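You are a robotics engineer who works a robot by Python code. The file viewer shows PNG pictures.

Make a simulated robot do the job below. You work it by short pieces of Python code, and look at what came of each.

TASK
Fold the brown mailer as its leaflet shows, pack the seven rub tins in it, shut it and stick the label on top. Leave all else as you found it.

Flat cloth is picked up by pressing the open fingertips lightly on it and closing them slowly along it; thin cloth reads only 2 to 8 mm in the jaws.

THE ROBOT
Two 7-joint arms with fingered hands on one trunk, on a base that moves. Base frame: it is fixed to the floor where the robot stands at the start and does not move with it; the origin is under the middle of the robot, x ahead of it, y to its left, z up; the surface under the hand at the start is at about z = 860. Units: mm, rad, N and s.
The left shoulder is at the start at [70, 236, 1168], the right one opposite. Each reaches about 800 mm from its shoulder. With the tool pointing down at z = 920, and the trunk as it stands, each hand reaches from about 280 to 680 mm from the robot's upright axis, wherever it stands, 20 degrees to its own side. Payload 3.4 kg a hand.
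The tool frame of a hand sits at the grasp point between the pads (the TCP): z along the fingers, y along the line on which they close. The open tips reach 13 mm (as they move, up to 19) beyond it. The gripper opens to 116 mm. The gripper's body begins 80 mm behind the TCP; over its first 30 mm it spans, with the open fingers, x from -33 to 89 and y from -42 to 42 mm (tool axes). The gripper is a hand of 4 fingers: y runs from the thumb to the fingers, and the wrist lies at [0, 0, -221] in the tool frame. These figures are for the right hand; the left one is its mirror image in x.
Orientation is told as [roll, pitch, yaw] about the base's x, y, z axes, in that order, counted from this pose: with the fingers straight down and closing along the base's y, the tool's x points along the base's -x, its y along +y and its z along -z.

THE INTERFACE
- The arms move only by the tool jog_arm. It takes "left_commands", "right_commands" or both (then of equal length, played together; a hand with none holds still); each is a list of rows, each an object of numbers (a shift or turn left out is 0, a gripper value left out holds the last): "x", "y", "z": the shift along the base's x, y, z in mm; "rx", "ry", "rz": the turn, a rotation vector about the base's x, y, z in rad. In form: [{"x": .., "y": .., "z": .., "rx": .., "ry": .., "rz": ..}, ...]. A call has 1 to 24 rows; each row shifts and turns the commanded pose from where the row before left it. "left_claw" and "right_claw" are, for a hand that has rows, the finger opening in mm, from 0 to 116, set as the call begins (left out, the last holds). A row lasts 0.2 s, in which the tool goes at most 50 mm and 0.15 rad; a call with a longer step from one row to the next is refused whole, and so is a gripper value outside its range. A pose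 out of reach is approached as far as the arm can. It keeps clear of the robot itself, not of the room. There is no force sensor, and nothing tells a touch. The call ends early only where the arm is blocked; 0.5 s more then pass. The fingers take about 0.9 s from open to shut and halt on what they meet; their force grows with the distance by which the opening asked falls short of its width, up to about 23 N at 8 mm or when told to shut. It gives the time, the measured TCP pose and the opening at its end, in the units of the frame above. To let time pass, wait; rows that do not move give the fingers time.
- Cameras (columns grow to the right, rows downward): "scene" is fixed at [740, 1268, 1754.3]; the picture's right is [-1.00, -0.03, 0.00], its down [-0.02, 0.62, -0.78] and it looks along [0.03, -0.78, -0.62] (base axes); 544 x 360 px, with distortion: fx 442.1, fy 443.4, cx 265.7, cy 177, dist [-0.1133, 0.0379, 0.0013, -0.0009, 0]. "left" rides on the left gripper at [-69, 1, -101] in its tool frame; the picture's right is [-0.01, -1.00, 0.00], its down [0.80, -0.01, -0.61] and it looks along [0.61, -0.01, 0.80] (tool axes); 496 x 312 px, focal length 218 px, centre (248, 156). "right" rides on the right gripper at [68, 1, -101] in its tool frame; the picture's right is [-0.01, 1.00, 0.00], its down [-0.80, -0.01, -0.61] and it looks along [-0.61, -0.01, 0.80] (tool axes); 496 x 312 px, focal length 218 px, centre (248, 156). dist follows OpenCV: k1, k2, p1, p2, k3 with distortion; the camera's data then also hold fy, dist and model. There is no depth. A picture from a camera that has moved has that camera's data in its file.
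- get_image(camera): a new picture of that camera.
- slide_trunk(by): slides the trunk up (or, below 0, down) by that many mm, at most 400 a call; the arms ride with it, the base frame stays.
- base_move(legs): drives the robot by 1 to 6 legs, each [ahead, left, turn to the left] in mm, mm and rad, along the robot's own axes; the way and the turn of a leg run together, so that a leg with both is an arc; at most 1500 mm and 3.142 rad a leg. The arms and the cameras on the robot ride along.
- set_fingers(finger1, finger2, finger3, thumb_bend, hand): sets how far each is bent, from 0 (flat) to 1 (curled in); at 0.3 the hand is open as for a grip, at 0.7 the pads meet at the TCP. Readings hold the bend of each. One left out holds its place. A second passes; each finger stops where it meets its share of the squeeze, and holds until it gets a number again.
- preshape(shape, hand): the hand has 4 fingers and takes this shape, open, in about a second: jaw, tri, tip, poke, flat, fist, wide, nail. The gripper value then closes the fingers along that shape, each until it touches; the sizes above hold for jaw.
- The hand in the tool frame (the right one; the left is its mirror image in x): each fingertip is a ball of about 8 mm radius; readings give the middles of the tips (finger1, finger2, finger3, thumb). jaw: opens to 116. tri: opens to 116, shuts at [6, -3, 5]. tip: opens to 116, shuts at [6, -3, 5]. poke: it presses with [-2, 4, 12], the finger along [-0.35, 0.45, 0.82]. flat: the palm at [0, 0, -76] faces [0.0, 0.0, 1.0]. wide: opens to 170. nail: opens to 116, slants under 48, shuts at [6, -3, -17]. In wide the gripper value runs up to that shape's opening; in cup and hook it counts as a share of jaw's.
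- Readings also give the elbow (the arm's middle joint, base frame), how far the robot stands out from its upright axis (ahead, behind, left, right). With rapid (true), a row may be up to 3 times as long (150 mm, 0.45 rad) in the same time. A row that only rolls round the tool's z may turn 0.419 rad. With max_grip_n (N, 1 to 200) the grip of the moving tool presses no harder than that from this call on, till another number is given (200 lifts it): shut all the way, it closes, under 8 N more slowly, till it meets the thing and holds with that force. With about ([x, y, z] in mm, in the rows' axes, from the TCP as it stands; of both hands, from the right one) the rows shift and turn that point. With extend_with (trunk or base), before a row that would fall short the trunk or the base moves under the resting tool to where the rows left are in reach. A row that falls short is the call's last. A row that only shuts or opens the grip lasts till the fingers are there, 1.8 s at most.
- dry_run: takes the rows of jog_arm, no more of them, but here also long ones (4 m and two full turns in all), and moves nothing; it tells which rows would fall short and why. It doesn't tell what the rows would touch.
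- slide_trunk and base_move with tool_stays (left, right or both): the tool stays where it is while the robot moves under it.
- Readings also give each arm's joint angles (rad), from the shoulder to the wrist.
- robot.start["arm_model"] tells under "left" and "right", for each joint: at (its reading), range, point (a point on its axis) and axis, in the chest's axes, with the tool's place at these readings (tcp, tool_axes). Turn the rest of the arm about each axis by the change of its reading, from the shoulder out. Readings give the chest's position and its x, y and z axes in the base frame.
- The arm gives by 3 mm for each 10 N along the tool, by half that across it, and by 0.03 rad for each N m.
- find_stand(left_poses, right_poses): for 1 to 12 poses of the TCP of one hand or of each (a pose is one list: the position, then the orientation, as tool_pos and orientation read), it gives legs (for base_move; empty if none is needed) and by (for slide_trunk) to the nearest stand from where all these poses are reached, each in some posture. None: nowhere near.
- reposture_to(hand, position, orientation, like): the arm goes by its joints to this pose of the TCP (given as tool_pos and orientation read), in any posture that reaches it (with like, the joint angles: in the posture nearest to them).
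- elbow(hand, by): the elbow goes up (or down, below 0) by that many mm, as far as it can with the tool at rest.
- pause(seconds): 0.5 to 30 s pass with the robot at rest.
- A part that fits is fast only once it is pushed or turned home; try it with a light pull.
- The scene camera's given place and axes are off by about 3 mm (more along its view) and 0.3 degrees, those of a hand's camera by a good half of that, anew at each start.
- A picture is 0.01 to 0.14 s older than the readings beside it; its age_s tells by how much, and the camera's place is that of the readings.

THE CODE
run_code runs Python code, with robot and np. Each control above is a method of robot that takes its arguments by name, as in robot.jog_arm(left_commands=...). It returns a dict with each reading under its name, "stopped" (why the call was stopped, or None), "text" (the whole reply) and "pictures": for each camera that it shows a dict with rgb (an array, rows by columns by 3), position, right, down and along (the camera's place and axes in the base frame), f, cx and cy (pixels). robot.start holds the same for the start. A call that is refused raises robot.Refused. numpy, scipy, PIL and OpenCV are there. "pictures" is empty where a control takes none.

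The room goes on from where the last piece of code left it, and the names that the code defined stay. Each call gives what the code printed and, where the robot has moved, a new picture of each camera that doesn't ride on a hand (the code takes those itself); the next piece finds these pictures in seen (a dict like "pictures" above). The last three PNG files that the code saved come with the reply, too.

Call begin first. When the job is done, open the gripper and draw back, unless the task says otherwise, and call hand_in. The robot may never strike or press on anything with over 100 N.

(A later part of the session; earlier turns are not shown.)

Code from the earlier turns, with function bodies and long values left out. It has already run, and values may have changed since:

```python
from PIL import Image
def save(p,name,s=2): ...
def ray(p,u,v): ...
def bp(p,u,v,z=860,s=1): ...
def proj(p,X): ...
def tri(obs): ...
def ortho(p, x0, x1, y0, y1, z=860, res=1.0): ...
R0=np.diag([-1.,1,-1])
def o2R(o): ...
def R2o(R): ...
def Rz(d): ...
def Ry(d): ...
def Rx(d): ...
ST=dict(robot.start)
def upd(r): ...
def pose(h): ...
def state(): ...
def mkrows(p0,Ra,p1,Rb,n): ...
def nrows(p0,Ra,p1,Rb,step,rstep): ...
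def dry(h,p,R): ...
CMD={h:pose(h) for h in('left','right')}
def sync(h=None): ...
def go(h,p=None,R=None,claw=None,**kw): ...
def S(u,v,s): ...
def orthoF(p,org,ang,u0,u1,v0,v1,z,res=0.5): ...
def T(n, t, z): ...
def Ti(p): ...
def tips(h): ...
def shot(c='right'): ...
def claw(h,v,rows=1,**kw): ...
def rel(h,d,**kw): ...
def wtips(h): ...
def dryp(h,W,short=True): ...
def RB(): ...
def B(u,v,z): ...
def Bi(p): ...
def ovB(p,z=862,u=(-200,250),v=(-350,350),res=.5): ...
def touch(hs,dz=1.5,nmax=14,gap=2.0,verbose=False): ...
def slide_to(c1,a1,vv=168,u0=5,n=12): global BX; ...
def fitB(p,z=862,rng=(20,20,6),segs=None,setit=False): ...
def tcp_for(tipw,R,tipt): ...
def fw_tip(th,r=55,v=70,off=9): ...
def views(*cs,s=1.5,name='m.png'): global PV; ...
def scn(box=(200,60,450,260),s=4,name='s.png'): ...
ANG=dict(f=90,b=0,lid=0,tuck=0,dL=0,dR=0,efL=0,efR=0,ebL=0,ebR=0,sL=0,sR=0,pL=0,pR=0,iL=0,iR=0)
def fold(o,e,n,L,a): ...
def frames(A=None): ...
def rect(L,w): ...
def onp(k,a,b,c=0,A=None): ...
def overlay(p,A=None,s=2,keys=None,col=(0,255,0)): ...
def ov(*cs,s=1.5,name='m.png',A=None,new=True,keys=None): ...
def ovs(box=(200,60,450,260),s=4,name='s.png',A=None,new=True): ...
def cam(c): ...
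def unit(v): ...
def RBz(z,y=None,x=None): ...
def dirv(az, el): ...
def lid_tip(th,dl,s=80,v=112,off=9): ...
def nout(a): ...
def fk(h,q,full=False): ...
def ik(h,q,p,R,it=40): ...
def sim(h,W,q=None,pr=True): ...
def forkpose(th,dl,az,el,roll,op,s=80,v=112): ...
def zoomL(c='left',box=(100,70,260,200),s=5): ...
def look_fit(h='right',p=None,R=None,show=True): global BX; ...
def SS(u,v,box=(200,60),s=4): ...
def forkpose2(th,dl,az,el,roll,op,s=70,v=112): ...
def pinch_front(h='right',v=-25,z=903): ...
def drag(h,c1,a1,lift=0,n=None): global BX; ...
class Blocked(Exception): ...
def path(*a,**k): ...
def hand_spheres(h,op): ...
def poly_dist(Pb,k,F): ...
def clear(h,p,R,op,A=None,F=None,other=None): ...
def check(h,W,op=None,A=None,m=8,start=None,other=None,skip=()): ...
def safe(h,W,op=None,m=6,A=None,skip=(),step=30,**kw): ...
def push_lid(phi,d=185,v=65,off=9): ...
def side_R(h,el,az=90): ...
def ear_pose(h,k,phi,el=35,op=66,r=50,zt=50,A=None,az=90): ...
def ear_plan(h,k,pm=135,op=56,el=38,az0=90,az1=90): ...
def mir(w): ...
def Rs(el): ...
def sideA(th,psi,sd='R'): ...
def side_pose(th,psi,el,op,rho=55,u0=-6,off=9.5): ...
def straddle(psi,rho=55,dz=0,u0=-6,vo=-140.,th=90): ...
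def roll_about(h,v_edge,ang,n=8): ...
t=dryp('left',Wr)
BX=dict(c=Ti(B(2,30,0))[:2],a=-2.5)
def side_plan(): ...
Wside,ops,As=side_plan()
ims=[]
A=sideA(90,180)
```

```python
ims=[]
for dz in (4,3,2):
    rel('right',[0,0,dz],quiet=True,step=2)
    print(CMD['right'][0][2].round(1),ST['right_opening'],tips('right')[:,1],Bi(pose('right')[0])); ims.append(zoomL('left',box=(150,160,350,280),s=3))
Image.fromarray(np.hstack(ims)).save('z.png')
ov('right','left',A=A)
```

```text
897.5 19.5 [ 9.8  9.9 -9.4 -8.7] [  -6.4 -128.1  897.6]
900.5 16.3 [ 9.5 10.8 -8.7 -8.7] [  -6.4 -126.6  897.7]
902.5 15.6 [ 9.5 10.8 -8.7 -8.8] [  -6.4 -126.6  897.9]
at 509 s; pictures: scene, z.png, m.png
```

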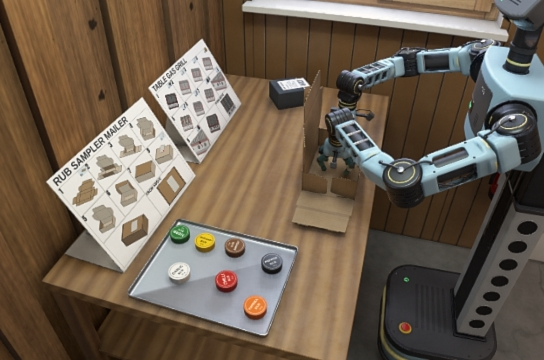

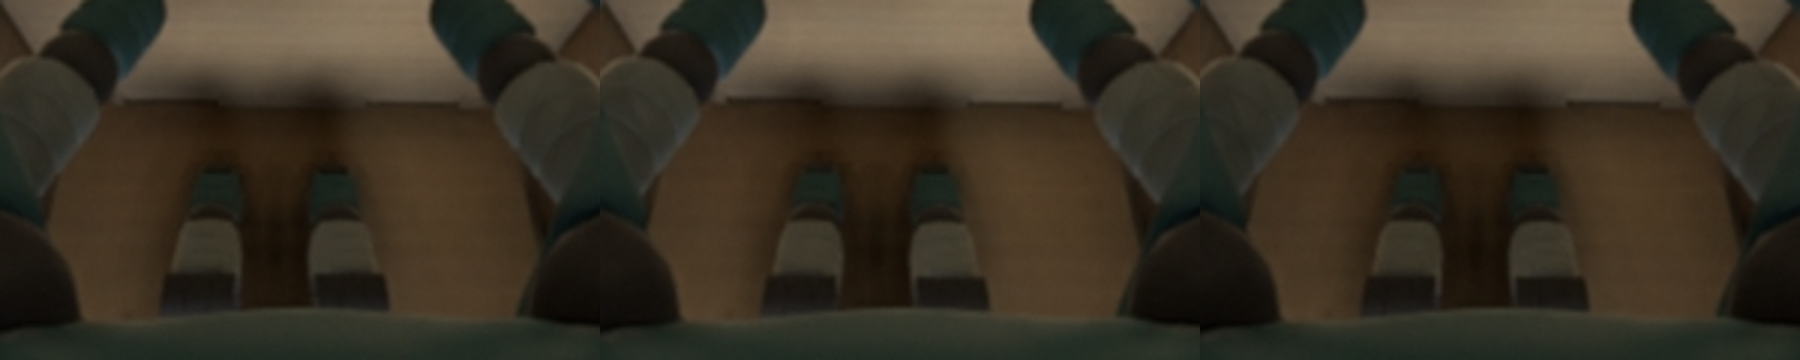

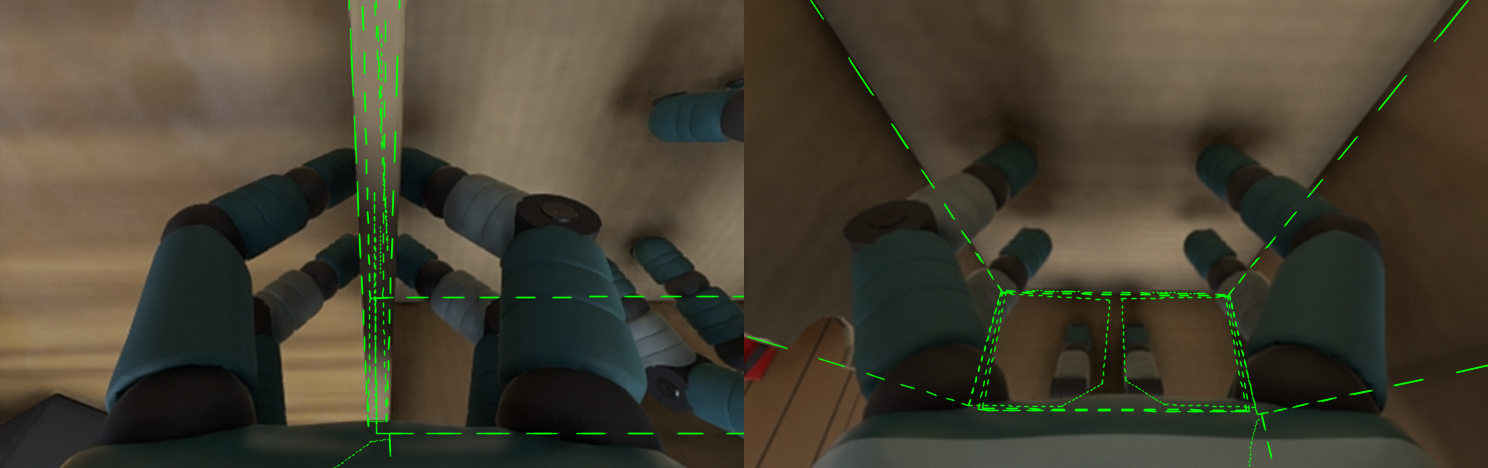

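```python
rel('right',[0,0,-7],quiet=True,step=3); print(ST['right_opening'],Bi(pose('right')[0]))
rel('right',[0,0,2],quiet=True,step=3)
claw('right',50,rows=4)
ims=[zoomL('left',box=(150,160,350,280),s=3)]
upd(robot.pause(seconds=2)); ims.append(zoomL('left',box=(150,160,350,280),s=3))
Image.fromarray(np.hstack(ims)).save('z.png')
ANG.update(sideA(90,180)); ANG.update(efR=90,ebR=90)
ov('right','left')
```

```text
16.0 [  -6.4 -126.5  897.5]
at 516 s; pictures: scene, z.png, m.png
```

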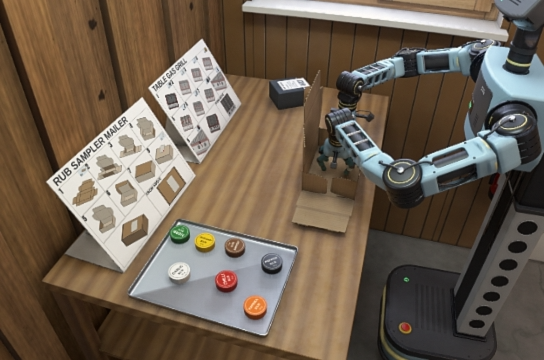

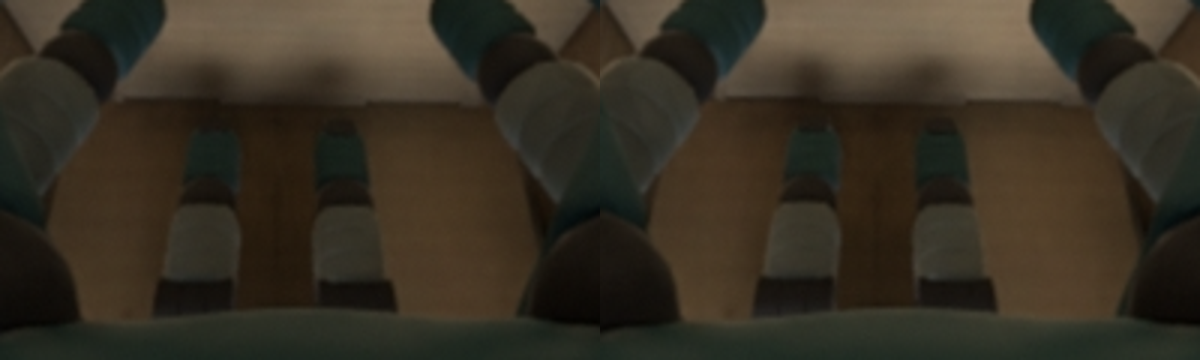

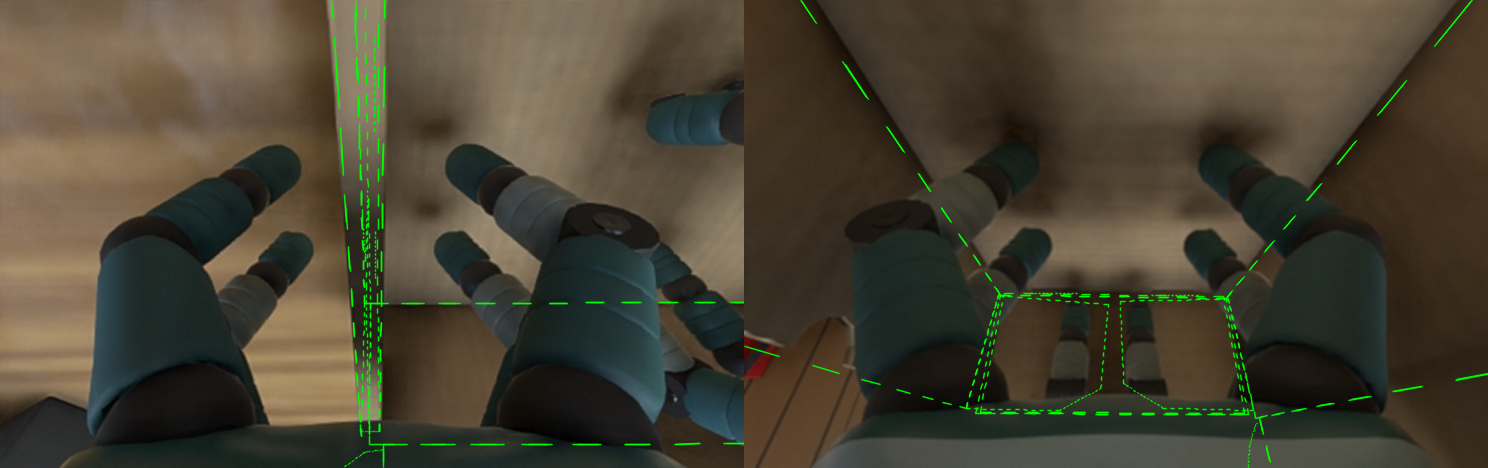

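```python
Rv=RB()@Rz(90)@R0
safe('right',[(B(-6,-126,985),None)],m=2,step=20)
safe('right',[(B(-20,-200,1000),RB()@Rx(10)@Rz(45)@R0),(B(-10,-190,1000),RB()@Rx(10)@Rz(90)@R0)],m=10)
rel('left',[0,0,25],quiet=True,step=15)
safe('left',[(B(-5,20,985),None),(B(-20,200,1000),RB()@Rx(-12)@Rz(90)@R0)],m=2,step=25)
claw('left',116); claw('right',116)
ov('left','right'); ovs(box=(260,50,420,240),s=5)
```

```text
at 528 s; pictures: scene, m.png, s.png
```

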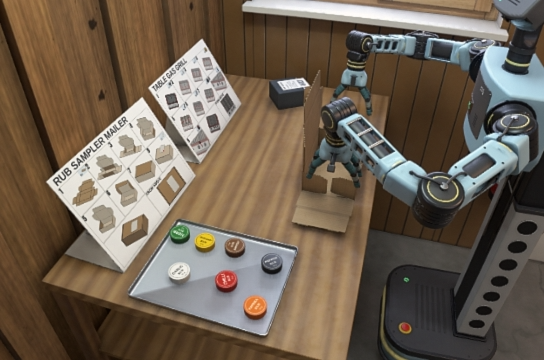

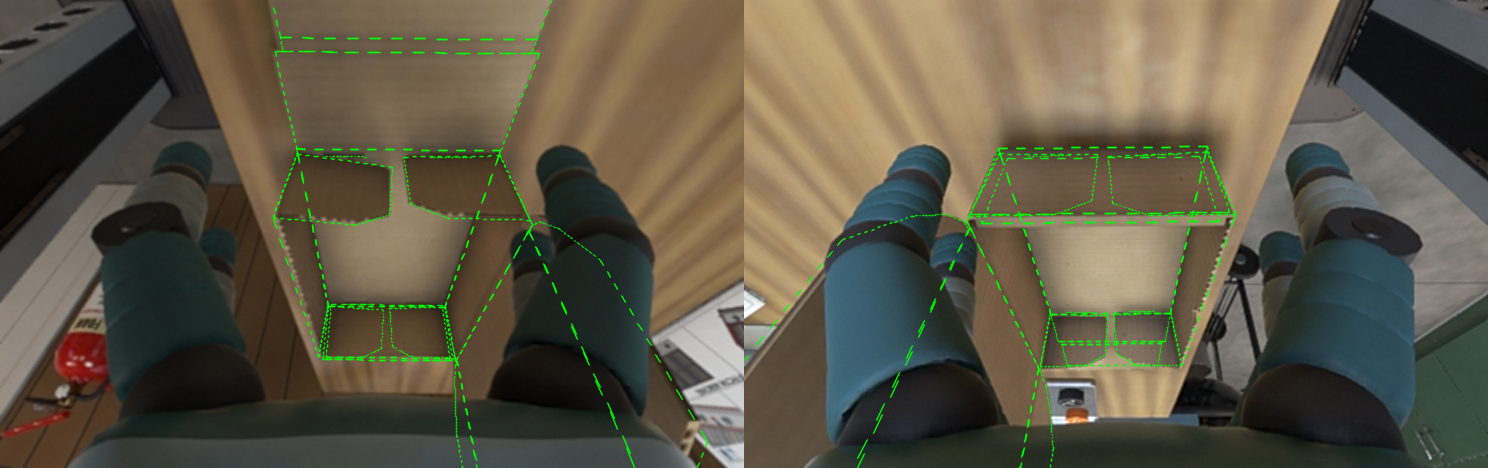

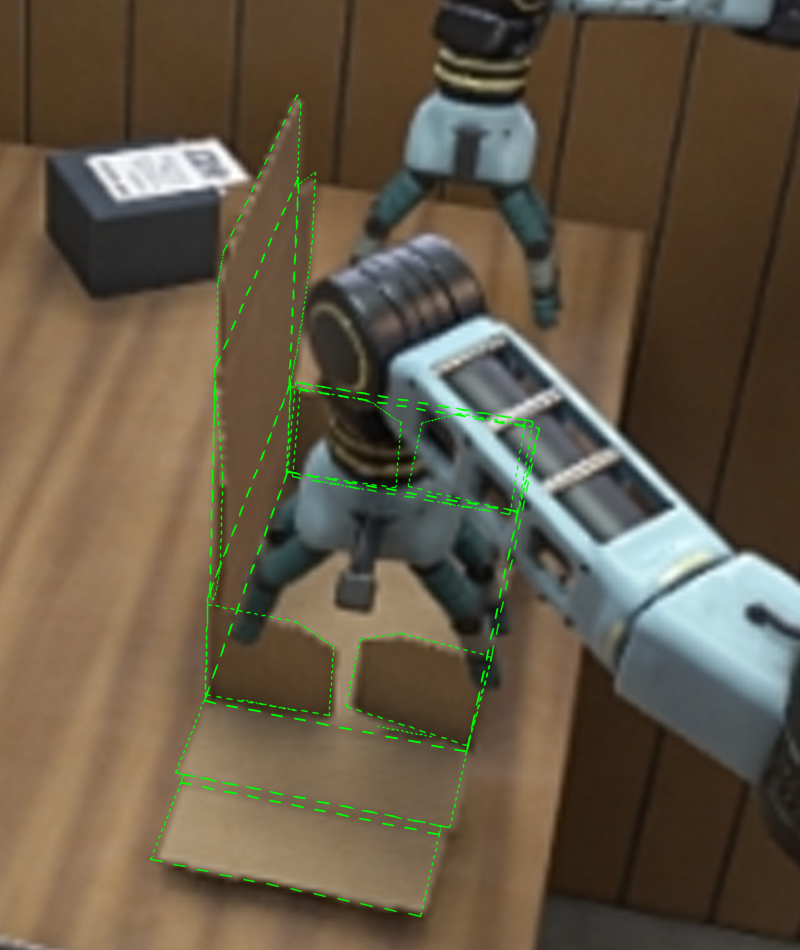

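```python
Rh=RB()@Rx(20)@Rz(90)@R0; ph=tcp_for(B(-2,-22,871),Rh,[19,0,5])
claw('right',56)
safe('right',[(B(-2,-15,975),Rh),(ph+[0,0,10],Rh)],m=4,step=25,fine=True)
touch(['right'],dz=2.5,gap=5.5)
Rp=RBz(dirv(-35,20),y=[0,0,1]); tc=np.array([19,0,5.])
def dpush(l,dl,off=9.5): return (tcp_for(onp('dL',52,95,off,dict(lid=l,dL=dl)),Rp,tc),Rp)
Wa=[(B(-40,300,1020),RB()@Rx(-25)@Rz(120)@R0),(B(0,260,1030),RBz(dirv(-45,45),y=[0,0,1])),dpush(0,17,30)]
Ad=[(0,17),(-6,6),(-13,-6),(-19,-17)]
Wp=[dpush(*a) for a in Ad]
sim('left',Wa+Wp); print(dryp('left',Wa+Wp)); check('left',Wa,op=0,m=10); check('left',Wp,op=0,A=[dict(lid=a,dL=b) for a,b in Ad],m=10,start=Wa[-1])
```

```text
right touch: cmd 877.2 meas 883.0 tips z [873.  885.  885.  872.5] 
[1.11, 1.21, -0.96, 1.65, -1.31, 1.6, 0.9] err 0.000 elb [-332.  465. 1171.] wr [ -40.  394. 1221.]
[0.95, 1.46, -0.99, 2.0, -1.34, 0.82, 2.71] err 0.000 elb [-394.  484. 1191.] wr [-111.  371. 1187.]
[0.07, 0.69, -0.14, 2.2, -2.21, 0.81, 3.0] err 0.021 elb [-399.  386.  998.] wr [-141.  268. 1112.]
[0.15, 0.72, -0.19, 2.11, -2.16, 0.77, 2.99] err 0.000 elb [-383.  391. 1006.] wr [-122.  274. 1111.]
[0.24, 0.73, -0.25, 2.03, -2.13, 0.75, 2.97] err 0.000 elb [-367.  394. 1014.] wr [-102.  278. 1112.]
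[0.33, 0.74, -0.33, 1.93, -2.09, 0.71, 2.95] err 0.000 elb [-349.  395. 1022.] wr [ -80.  280. 1108.]
[0.41, 0.74, -0.41, 1.84, -2.06, 0.67, 2.92] err 0.000 elb [-334.  393. 1028.] wr [ -61.  280. 1102.]
every row is in reach
  left wp 0 {'dL': (-1, 'tipFn')}
  left wp 1 {'dL': (-1, 'tipFn')}
  left wp 2 {'dL': (0, 'tipFn')}
  left wp 3 {'dL': (0, 'tipTn')}
at 537 s; pictures: scene
```

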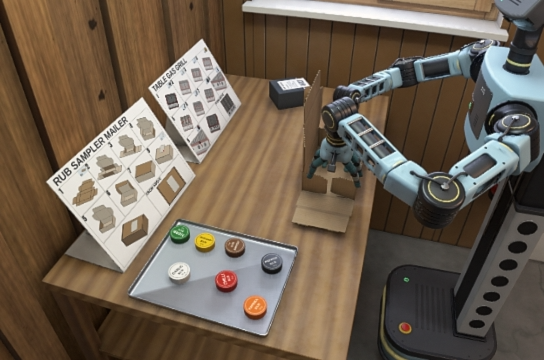

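```python
safe('left',Wa,op=0,m=8)
path(L=Wp,step=7)
ovs(box=(240,50,420,240),s=5,A=dict(lid=-19,dL=-17),name='s1.png')
path(L=Wp[::-1][1:]+[Wa[-1]],step=10)
ovs(box=(240,50,420,240),s=5,A=dict(lid=-3,dL=3)); ov('left',A=dict(lid=-3,dL=3))
```

```text
at 550 s; pictures: scene, s1.png, s.png, m.png
```

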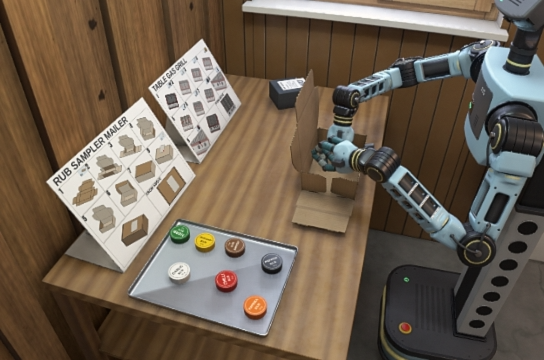

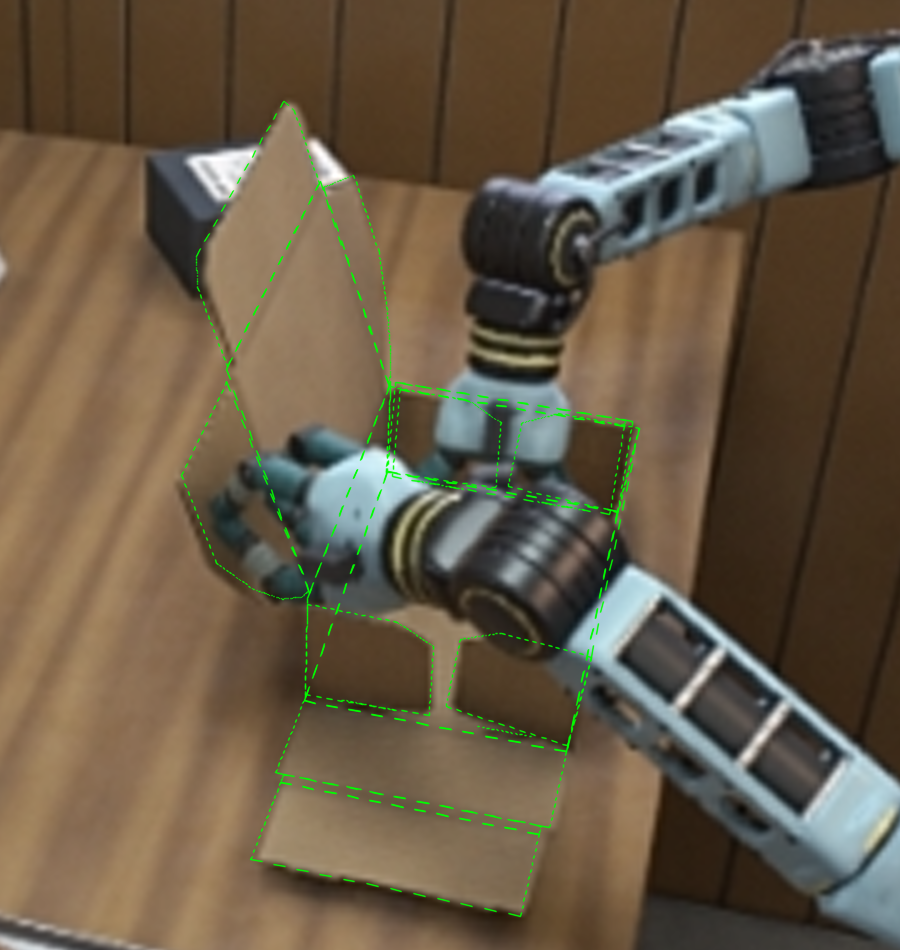

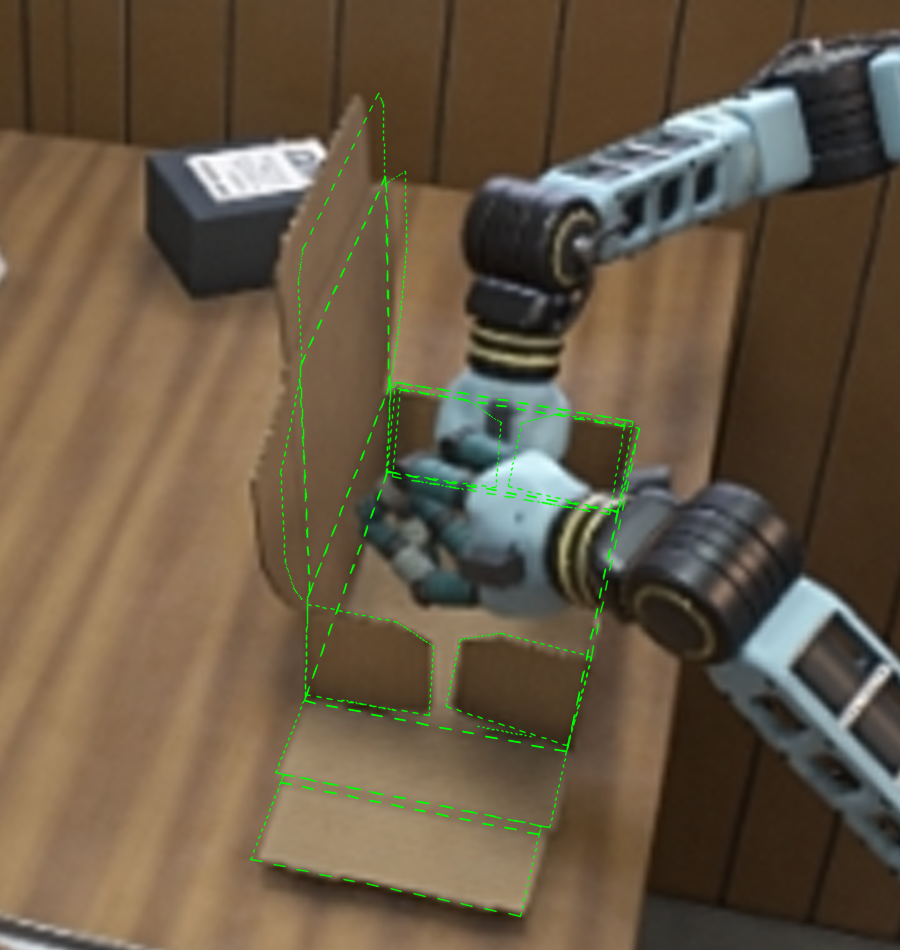

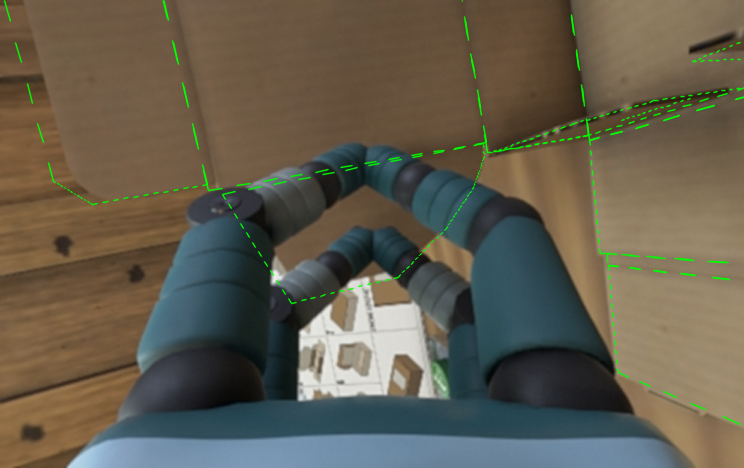

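```python
ANG.update(lid=-7,dL=-3,dR=0,b=88)
def RsL(el): return mir((B(0,0,0),Rs(el)))[1]
tl=np.array([0,-43,5.]); R45=RsL(47)
Win=[(B(-30,270,1030),RBz(dirv(-55,45),y=[0,0,1])),(tcp_for(B(-6,312,930),R45,tl),R45),(tcp_for(B(-6,308,876),R45,tl),R45)]
def lowpose(th,psi,el,rho=52): R=RsL(el); return (tcp_for(onp('iL',rho,-6,-9.5,sideA(th,psi,'L')),R,tl),R)
Al=[(12,2,47),(22,4,45),(35,6,42),(48,7,40),(60,8,38),(72,8,36),(80,8,35)]
Wl=[lowpose(*a) for a in Al]
sim('left',Win+Wl[::2]); print(dryp('left',Win+Wl)); check('left',Wl,op=70,A=[sideA(a,b,'L') for a,b,c in Al],m=8,start=Win[-1])
safe('left',Win,op=70,m=4,fine=True)
go('left',tcp_for(B(-6,306,870),R45,tl),R45,step=3,fine=True); print([Bi(t) for t in wtips('left')[2:]])
ov('left',s=2)
```

```text
[0.15, 0.9, 0.17, 1.97, -1.62, 1.48, 2.51] err 0.000 elb [-389.  430. 1048.] wr [-120.  398. 1187.]
[0.65, 0.83, -0.34, 1.33, -1.48, 1.74, 1.73] err 0.000 elb [-305.  413. 1072.] wr [  -6.  435. 1125.]
[0.58, 0.77, -0.34, 1.26, -1.55, 1.68, 1.63] err 0.000 elb [-309.  401. 1053.] wr [  -6.  431. 1071.]
[0.55, 0.73, -0.34, 1.38, -1.58, 1.64, 1.75] err 0.000 elb [-309.  392. 1043.] wr [  -6.  387. 1077.]
[0.59, 0.74, -0.31, 1.45, -1.48, 1.69, 1.86] err 0.000 elb [-303.  395. 1051.] wr [  -6.  383. 1119.]
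[0.63, 0.69, -0.3, 1.54, -1.44, 1.68, 2.0] err 0.000 elb [-291.  385. 1049.] wr [  -6.  352. 1151.]
[0.64, 0.61, -0.3, 1.6, -1.46, 1.64, 2.1] err 0.000 elb [-282.  368. 1041.] wr [  -6.  317. 1160.]
every row is in reach
  left wp 0 {'iL': (-6, 'distTn')}
  left wp 1 {'iL': (-1, 'distTc')}
  left wp 2 {'iL': (0, 'tipTc')}
  left wp 3 {'iL': (0, 'tipTc')}
  left wp 4 {'iL': (0, 'tipTc')}
  left wp 5 {'iL': (0, 'tipTc')}
  left wp 6 {'iL': (0, 'tipTc')}
[array([ 13.8, 306.6, 869.9]), array([-24. , 306.7, 870.3])]
at 556 s; pictures: scene, m.png
```

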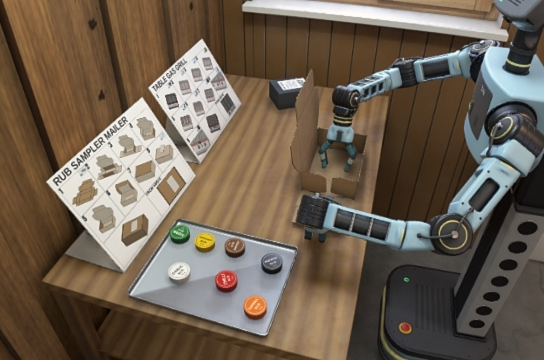

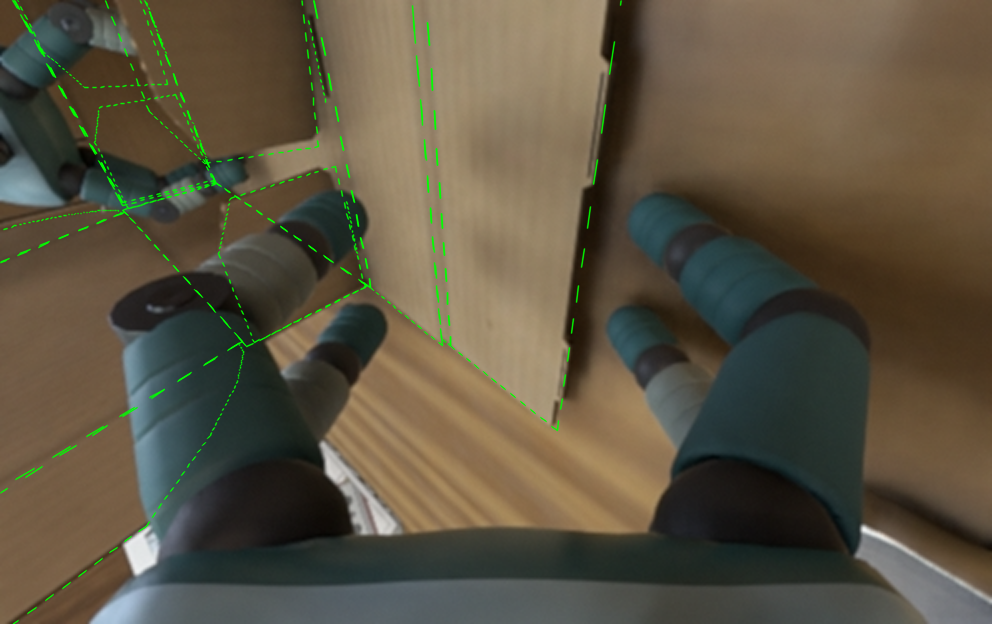

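```python
path(L=[(tcp_for(B(-6,286,869.5),R45,tl),R45),(tcp_for(B(-6,274,873),R45,tl),R45)],step=4)
views('left',name='m1.png')
path(L=Wl[:2],step=5)
A=sideA(22,4,'L'); ov('left','right',A=A)
```

```text
at 561 s; pictures: scene, m1.png, m.png
```

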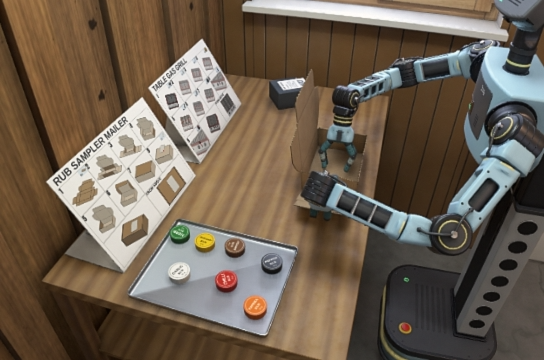

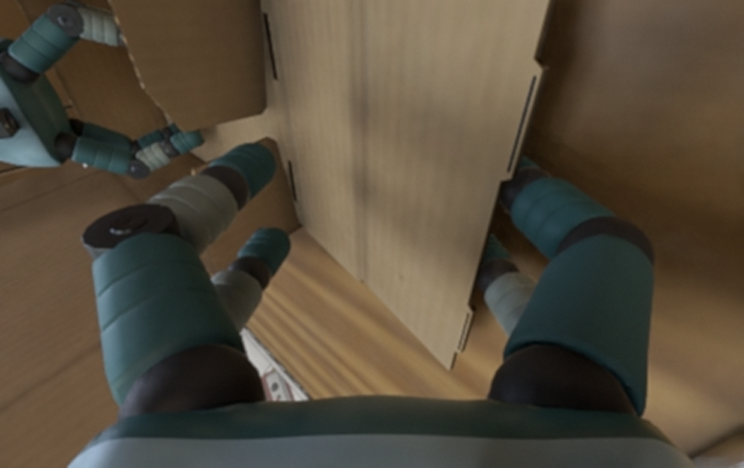

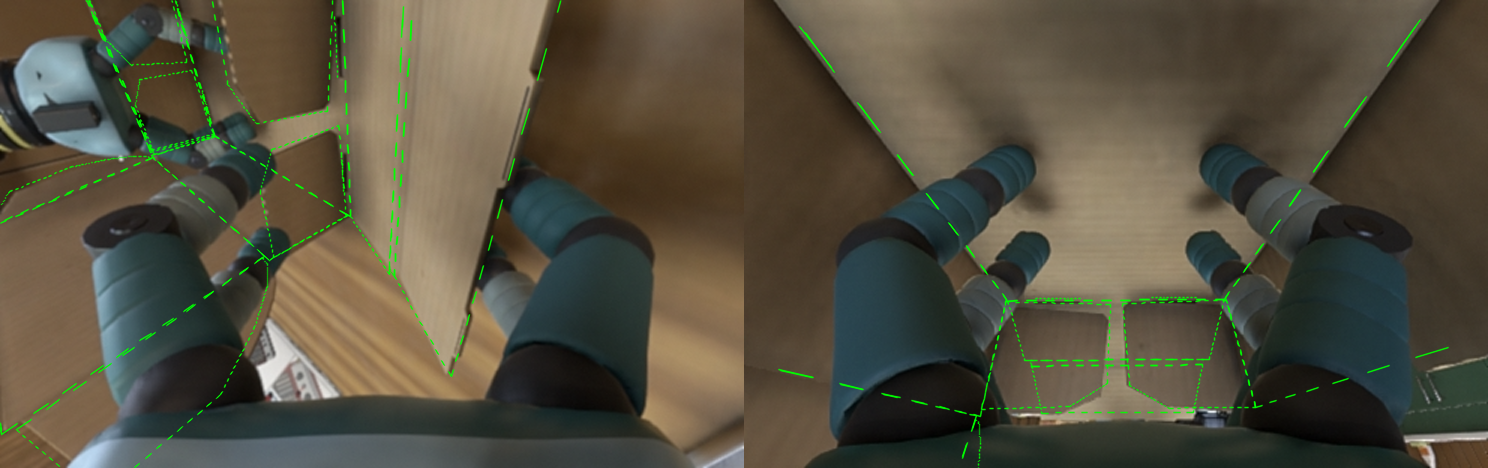

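```python
path(L=Wl[2:],step=8)
A=sideA(80,8,'L'); ov('left','right',A=A,name='m1.png')
path(L=[lowpose(*a) for a in [(65,6,37),(50,4,38),(36,2,40)]],step=10)
A=sideA(45,2,'L'); ov('left','right',A=A); ovs(box=(240,50,420,240),s=5,A=A)
```

```text
at 569 s; pictures: scene, m1.png, m.png, s.png
```

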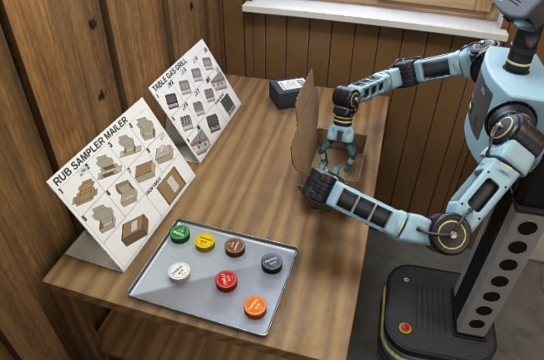

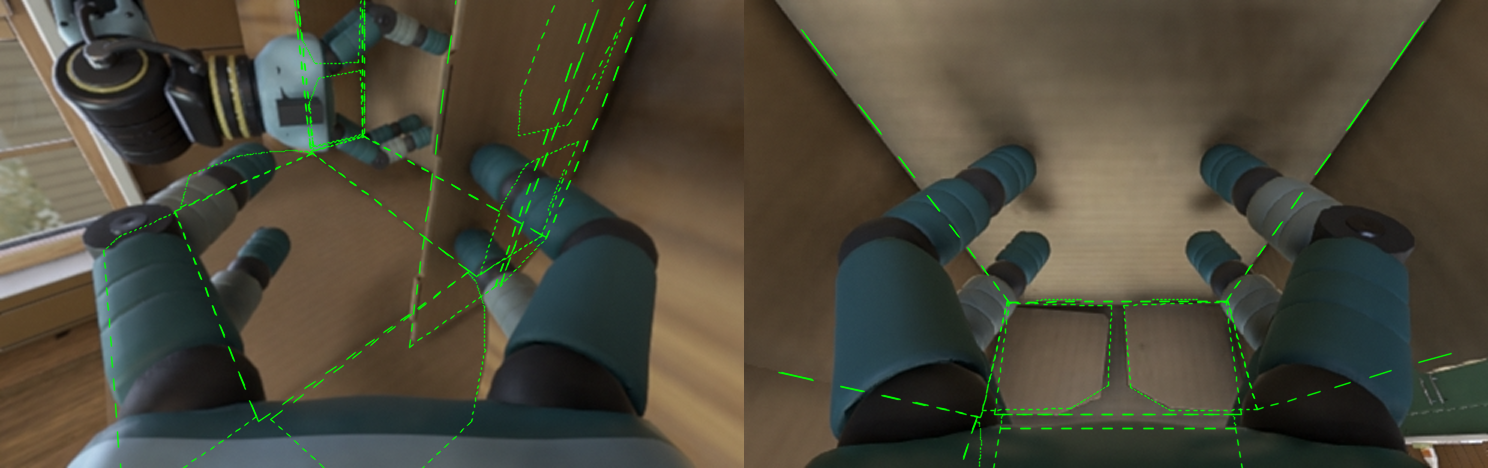

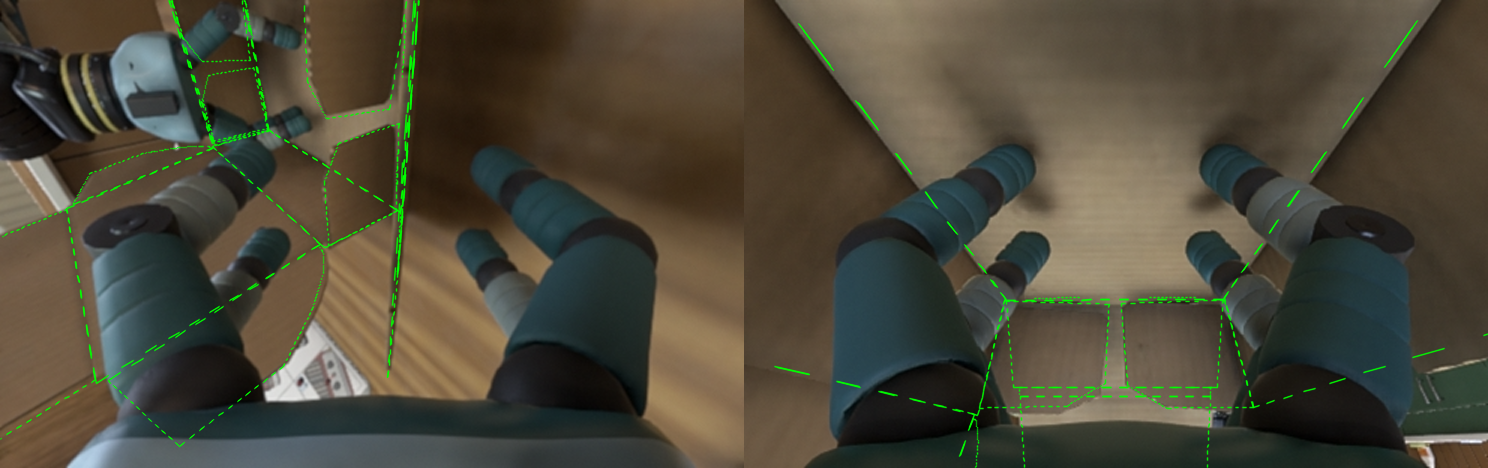

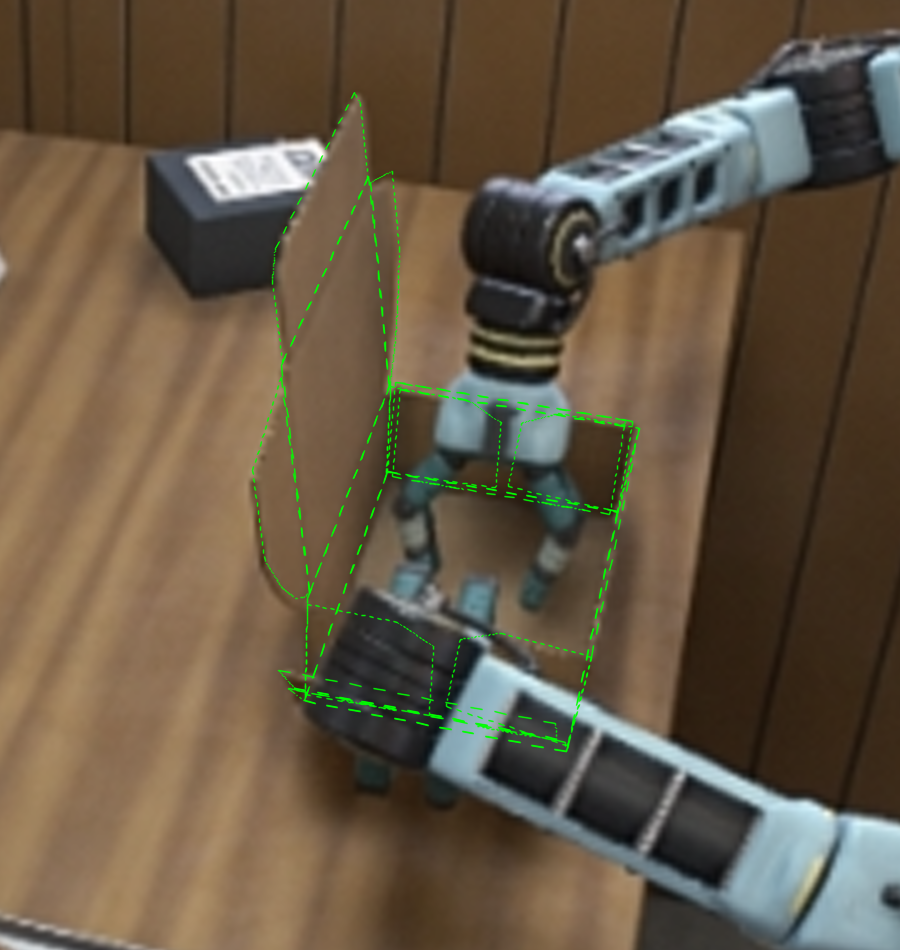

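```python
ANG.update(sideA(45,2,'L')); ANG.update(b=86,lid=-5)
p,R=pose('left'); safe('left',[(p-R[:,2]*60,R)],m=4)
Wside,ops,As=side_plan(); WsL=[mir(w) for w in Wside]
p,R=WsL[1]
safe('left',[(p-R[:,2]*50+[0,0,-6],R),(p+[0,0,-2],R)],op=20,m=2,fine=True)
check('left',WsL[2:],op=ops[2:],A=[sideA(*a,'L') for a in As[2:]],m=8,skip=('iL','sL','pL','ebL','efL'))
t=dryp('left',WsL[2:]); print(t); assert t.startswith('every')
path(L=WsL[2:6],step=8,rstep=.06)
A=sideA(*As[5],'L'); ov('left','right',A=A); ovs(box=(240,50,420,240),s=5,A=A)
```

```text
left wp 1 {'iL': (1, 'distFc')}
Traceback (most recent call last):
  File "code100", line 6, in <module>
    safe('left',[(p-R[:,2]*50+[0,0,-6],R),(p+[0,0,-2],R)],op=20,m=2,fine=True)
    ~~~~^^^^^^^^^^^^^^^^^^^^^^^^^^^^^^^^^^^^^^^^^^^^^^^^^^^^^^^^^^^^^^^^^^^^^^
  File "code64", line 53, in safe
    if not all([check(h,W,o,A=A,m=m,skip=skip) for o in ops]): raise Blocked('clearance')
                                                               ^^^^^^^^^^^^^^^^^^^^^^^^^^
Blocked: clearance
at 570 s; pictures: scene
```

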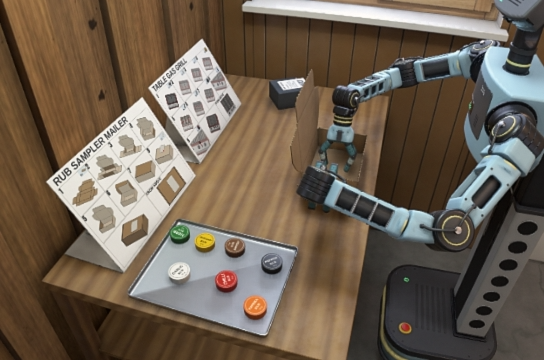

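```python
p,R=WsL[1]
safe('left',[(p-R[:,2]*50+[0,0,-8],R),(p+[0,0,-6],R)],op=20,m=2,fine=True)
check('left',WsL[2:],op=ops[2:],A=[sideA(*a,'L') for a in As[2:]],m=8,skip=('iL','sL','pL','ebL','efL'))
t=dryp('left',WsL[2:]); print(t); assert t.startswith('every')
path(L=WsL[2:6],step=8,rstep=.06)
A=sideA(*As[5],'L'); ov('left','right',A=A); ovs(box=(240,50,420,240),s=5,A=A)
```

```text
every row is in reach
at 578 s; pictures: scene, m.png, s.png
```

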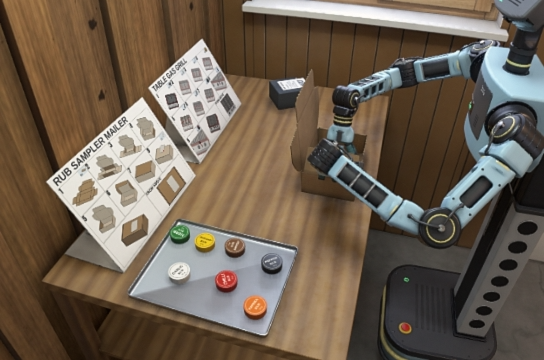

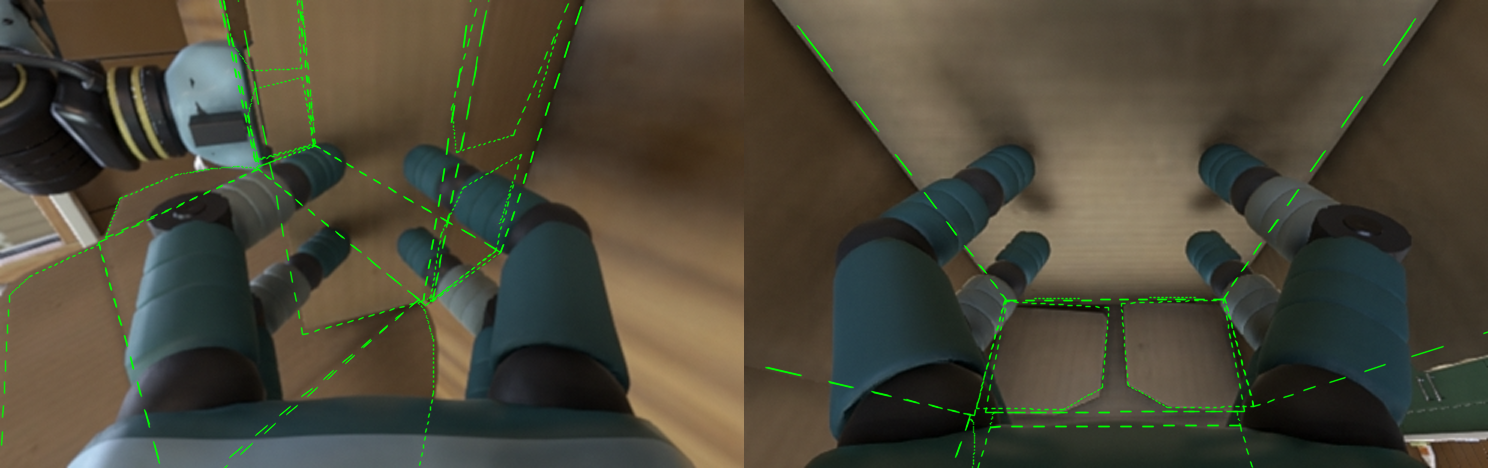

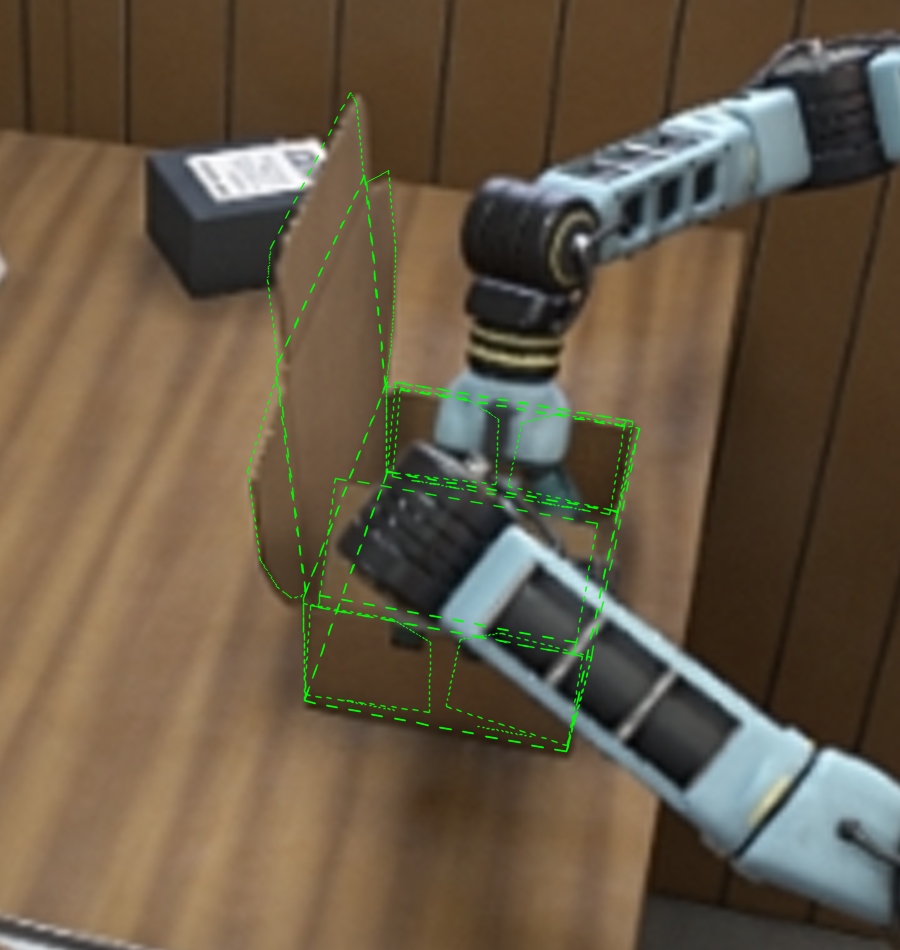

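```python
for i in range(6,14):
    path(L=[WsL[i]],lc=float(ops[i]),step=5,rstep=.06,free=False)
    print(i,ST['left_opening'],tips('left')[:,1],Bi(pose('left')[0]))
    if i==10: A=sideA(*As[i],'L'); ov('left','right',A=A,name='m1.png')
A=sideA(*As[13],'L'); ov('left','right',A=A)
```

```text
6 34.6 [ 25.3  29.6 -25.7 -24.9] [ -4.2 121.8 980.7]
7 50.3 [ 33.9  35.9 -31.5 -32.9] [ -6.8 112.3 967.4]
8 60.0 [ 38.8  39.9 -38.1 -37.1] [ -7.6 108.4 951.2]
9 51.3 [ 31.6  33.1 -33.6 -33.4] [ -7.  107.1 943.8]
left err [-1.3 -1.6  3.8] 0.005
10 54.5 [ 32.3  33.5 -35.7 -36. ] [ -6.9 104.2 936.2]
left err [-0.8 -0.9  5.6] 0.007
11 43.3 [ 22.5  21.4 -30.8 -31.5] [ -6.5 106.7 927.2]
12 41.8 [ 23.3  24.2 -29.8 -30.1] [ -5.8 109.7 913.8]
left err [1.1 1.8 3.2] 0.007
13 28.7 [ 15.3  14.9 -20.5 -22.8] [ -5.5 118.5 904.6]
at 589 s; pictures: scene, m1.png, m.png
```

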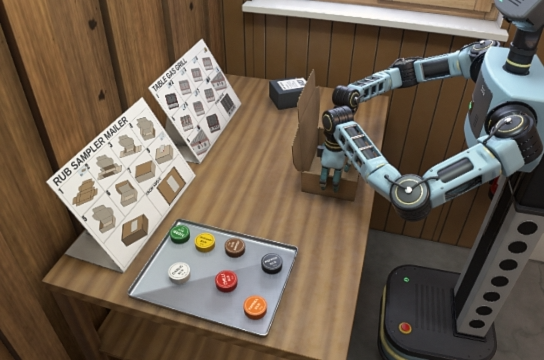

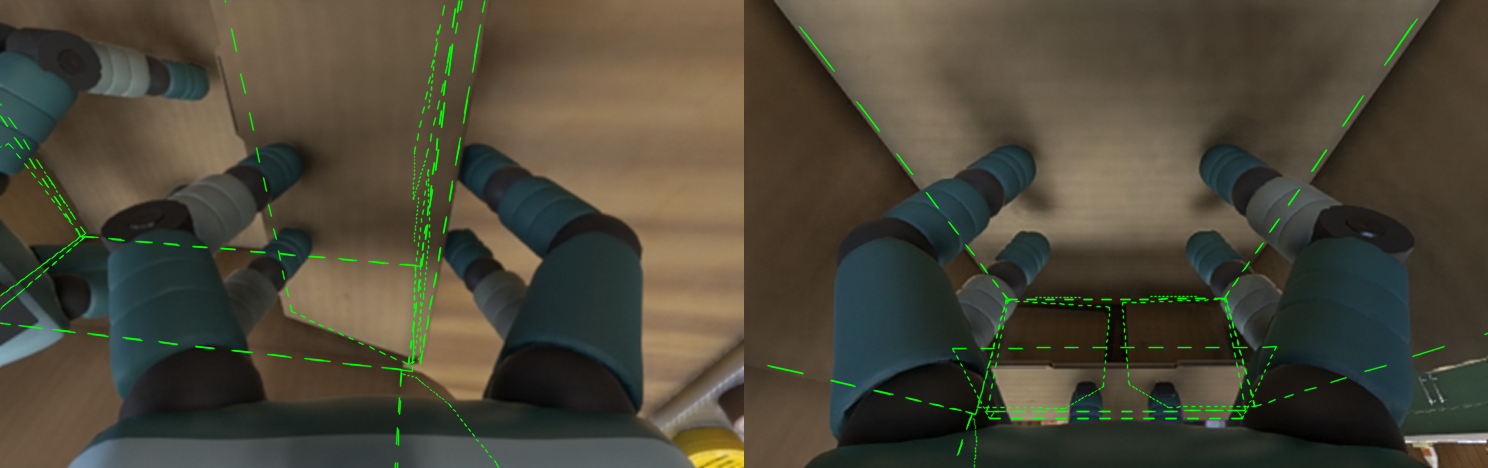

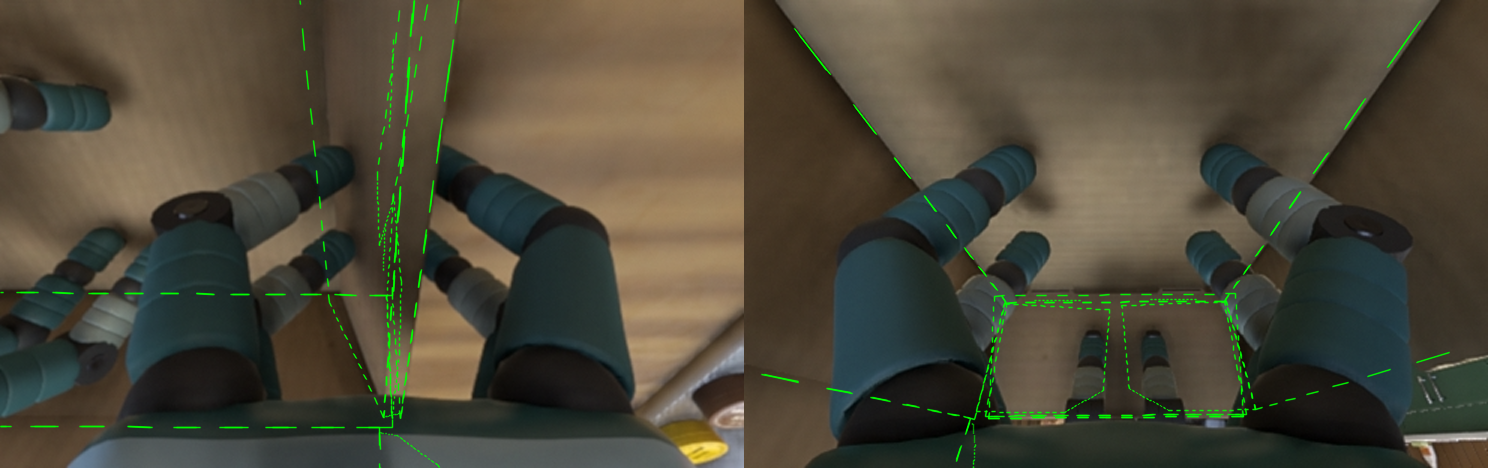

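```python
ims=[]
go('left',B(-6,123,902),WsL[13][1],claw=14,free=False,step=2,quiet=True); print(ST['left_opening'],tips('left')[:,1],Bi(pose('left')[0])); ims.append(zoomL('right',box=(150,160,350,280),s=3))
go('left',B(-6,126,902),WsL[13][1],claw=0,free=False,step=1,quiet=True); print(ST['left_opening'],tips('left')[:,1],Bi(pose('left')[0])); ims.append(zoomL('right',box=(150,160,350,280),s=3))
Image.fromarray(np.hstack(ims)).save('z.png')
ov('left','right',A=sideA(90,180,'L'))
```

```text
19.7 [  5.1   6.4 -14.3 -13.4] [ -6.2 122.  899.4]
18.7 [  6.1   7.3 -12.5 -12.5] [ -5.6 123.9 901.5]
at 592 s; pictures: scene, z.png, m.png
```

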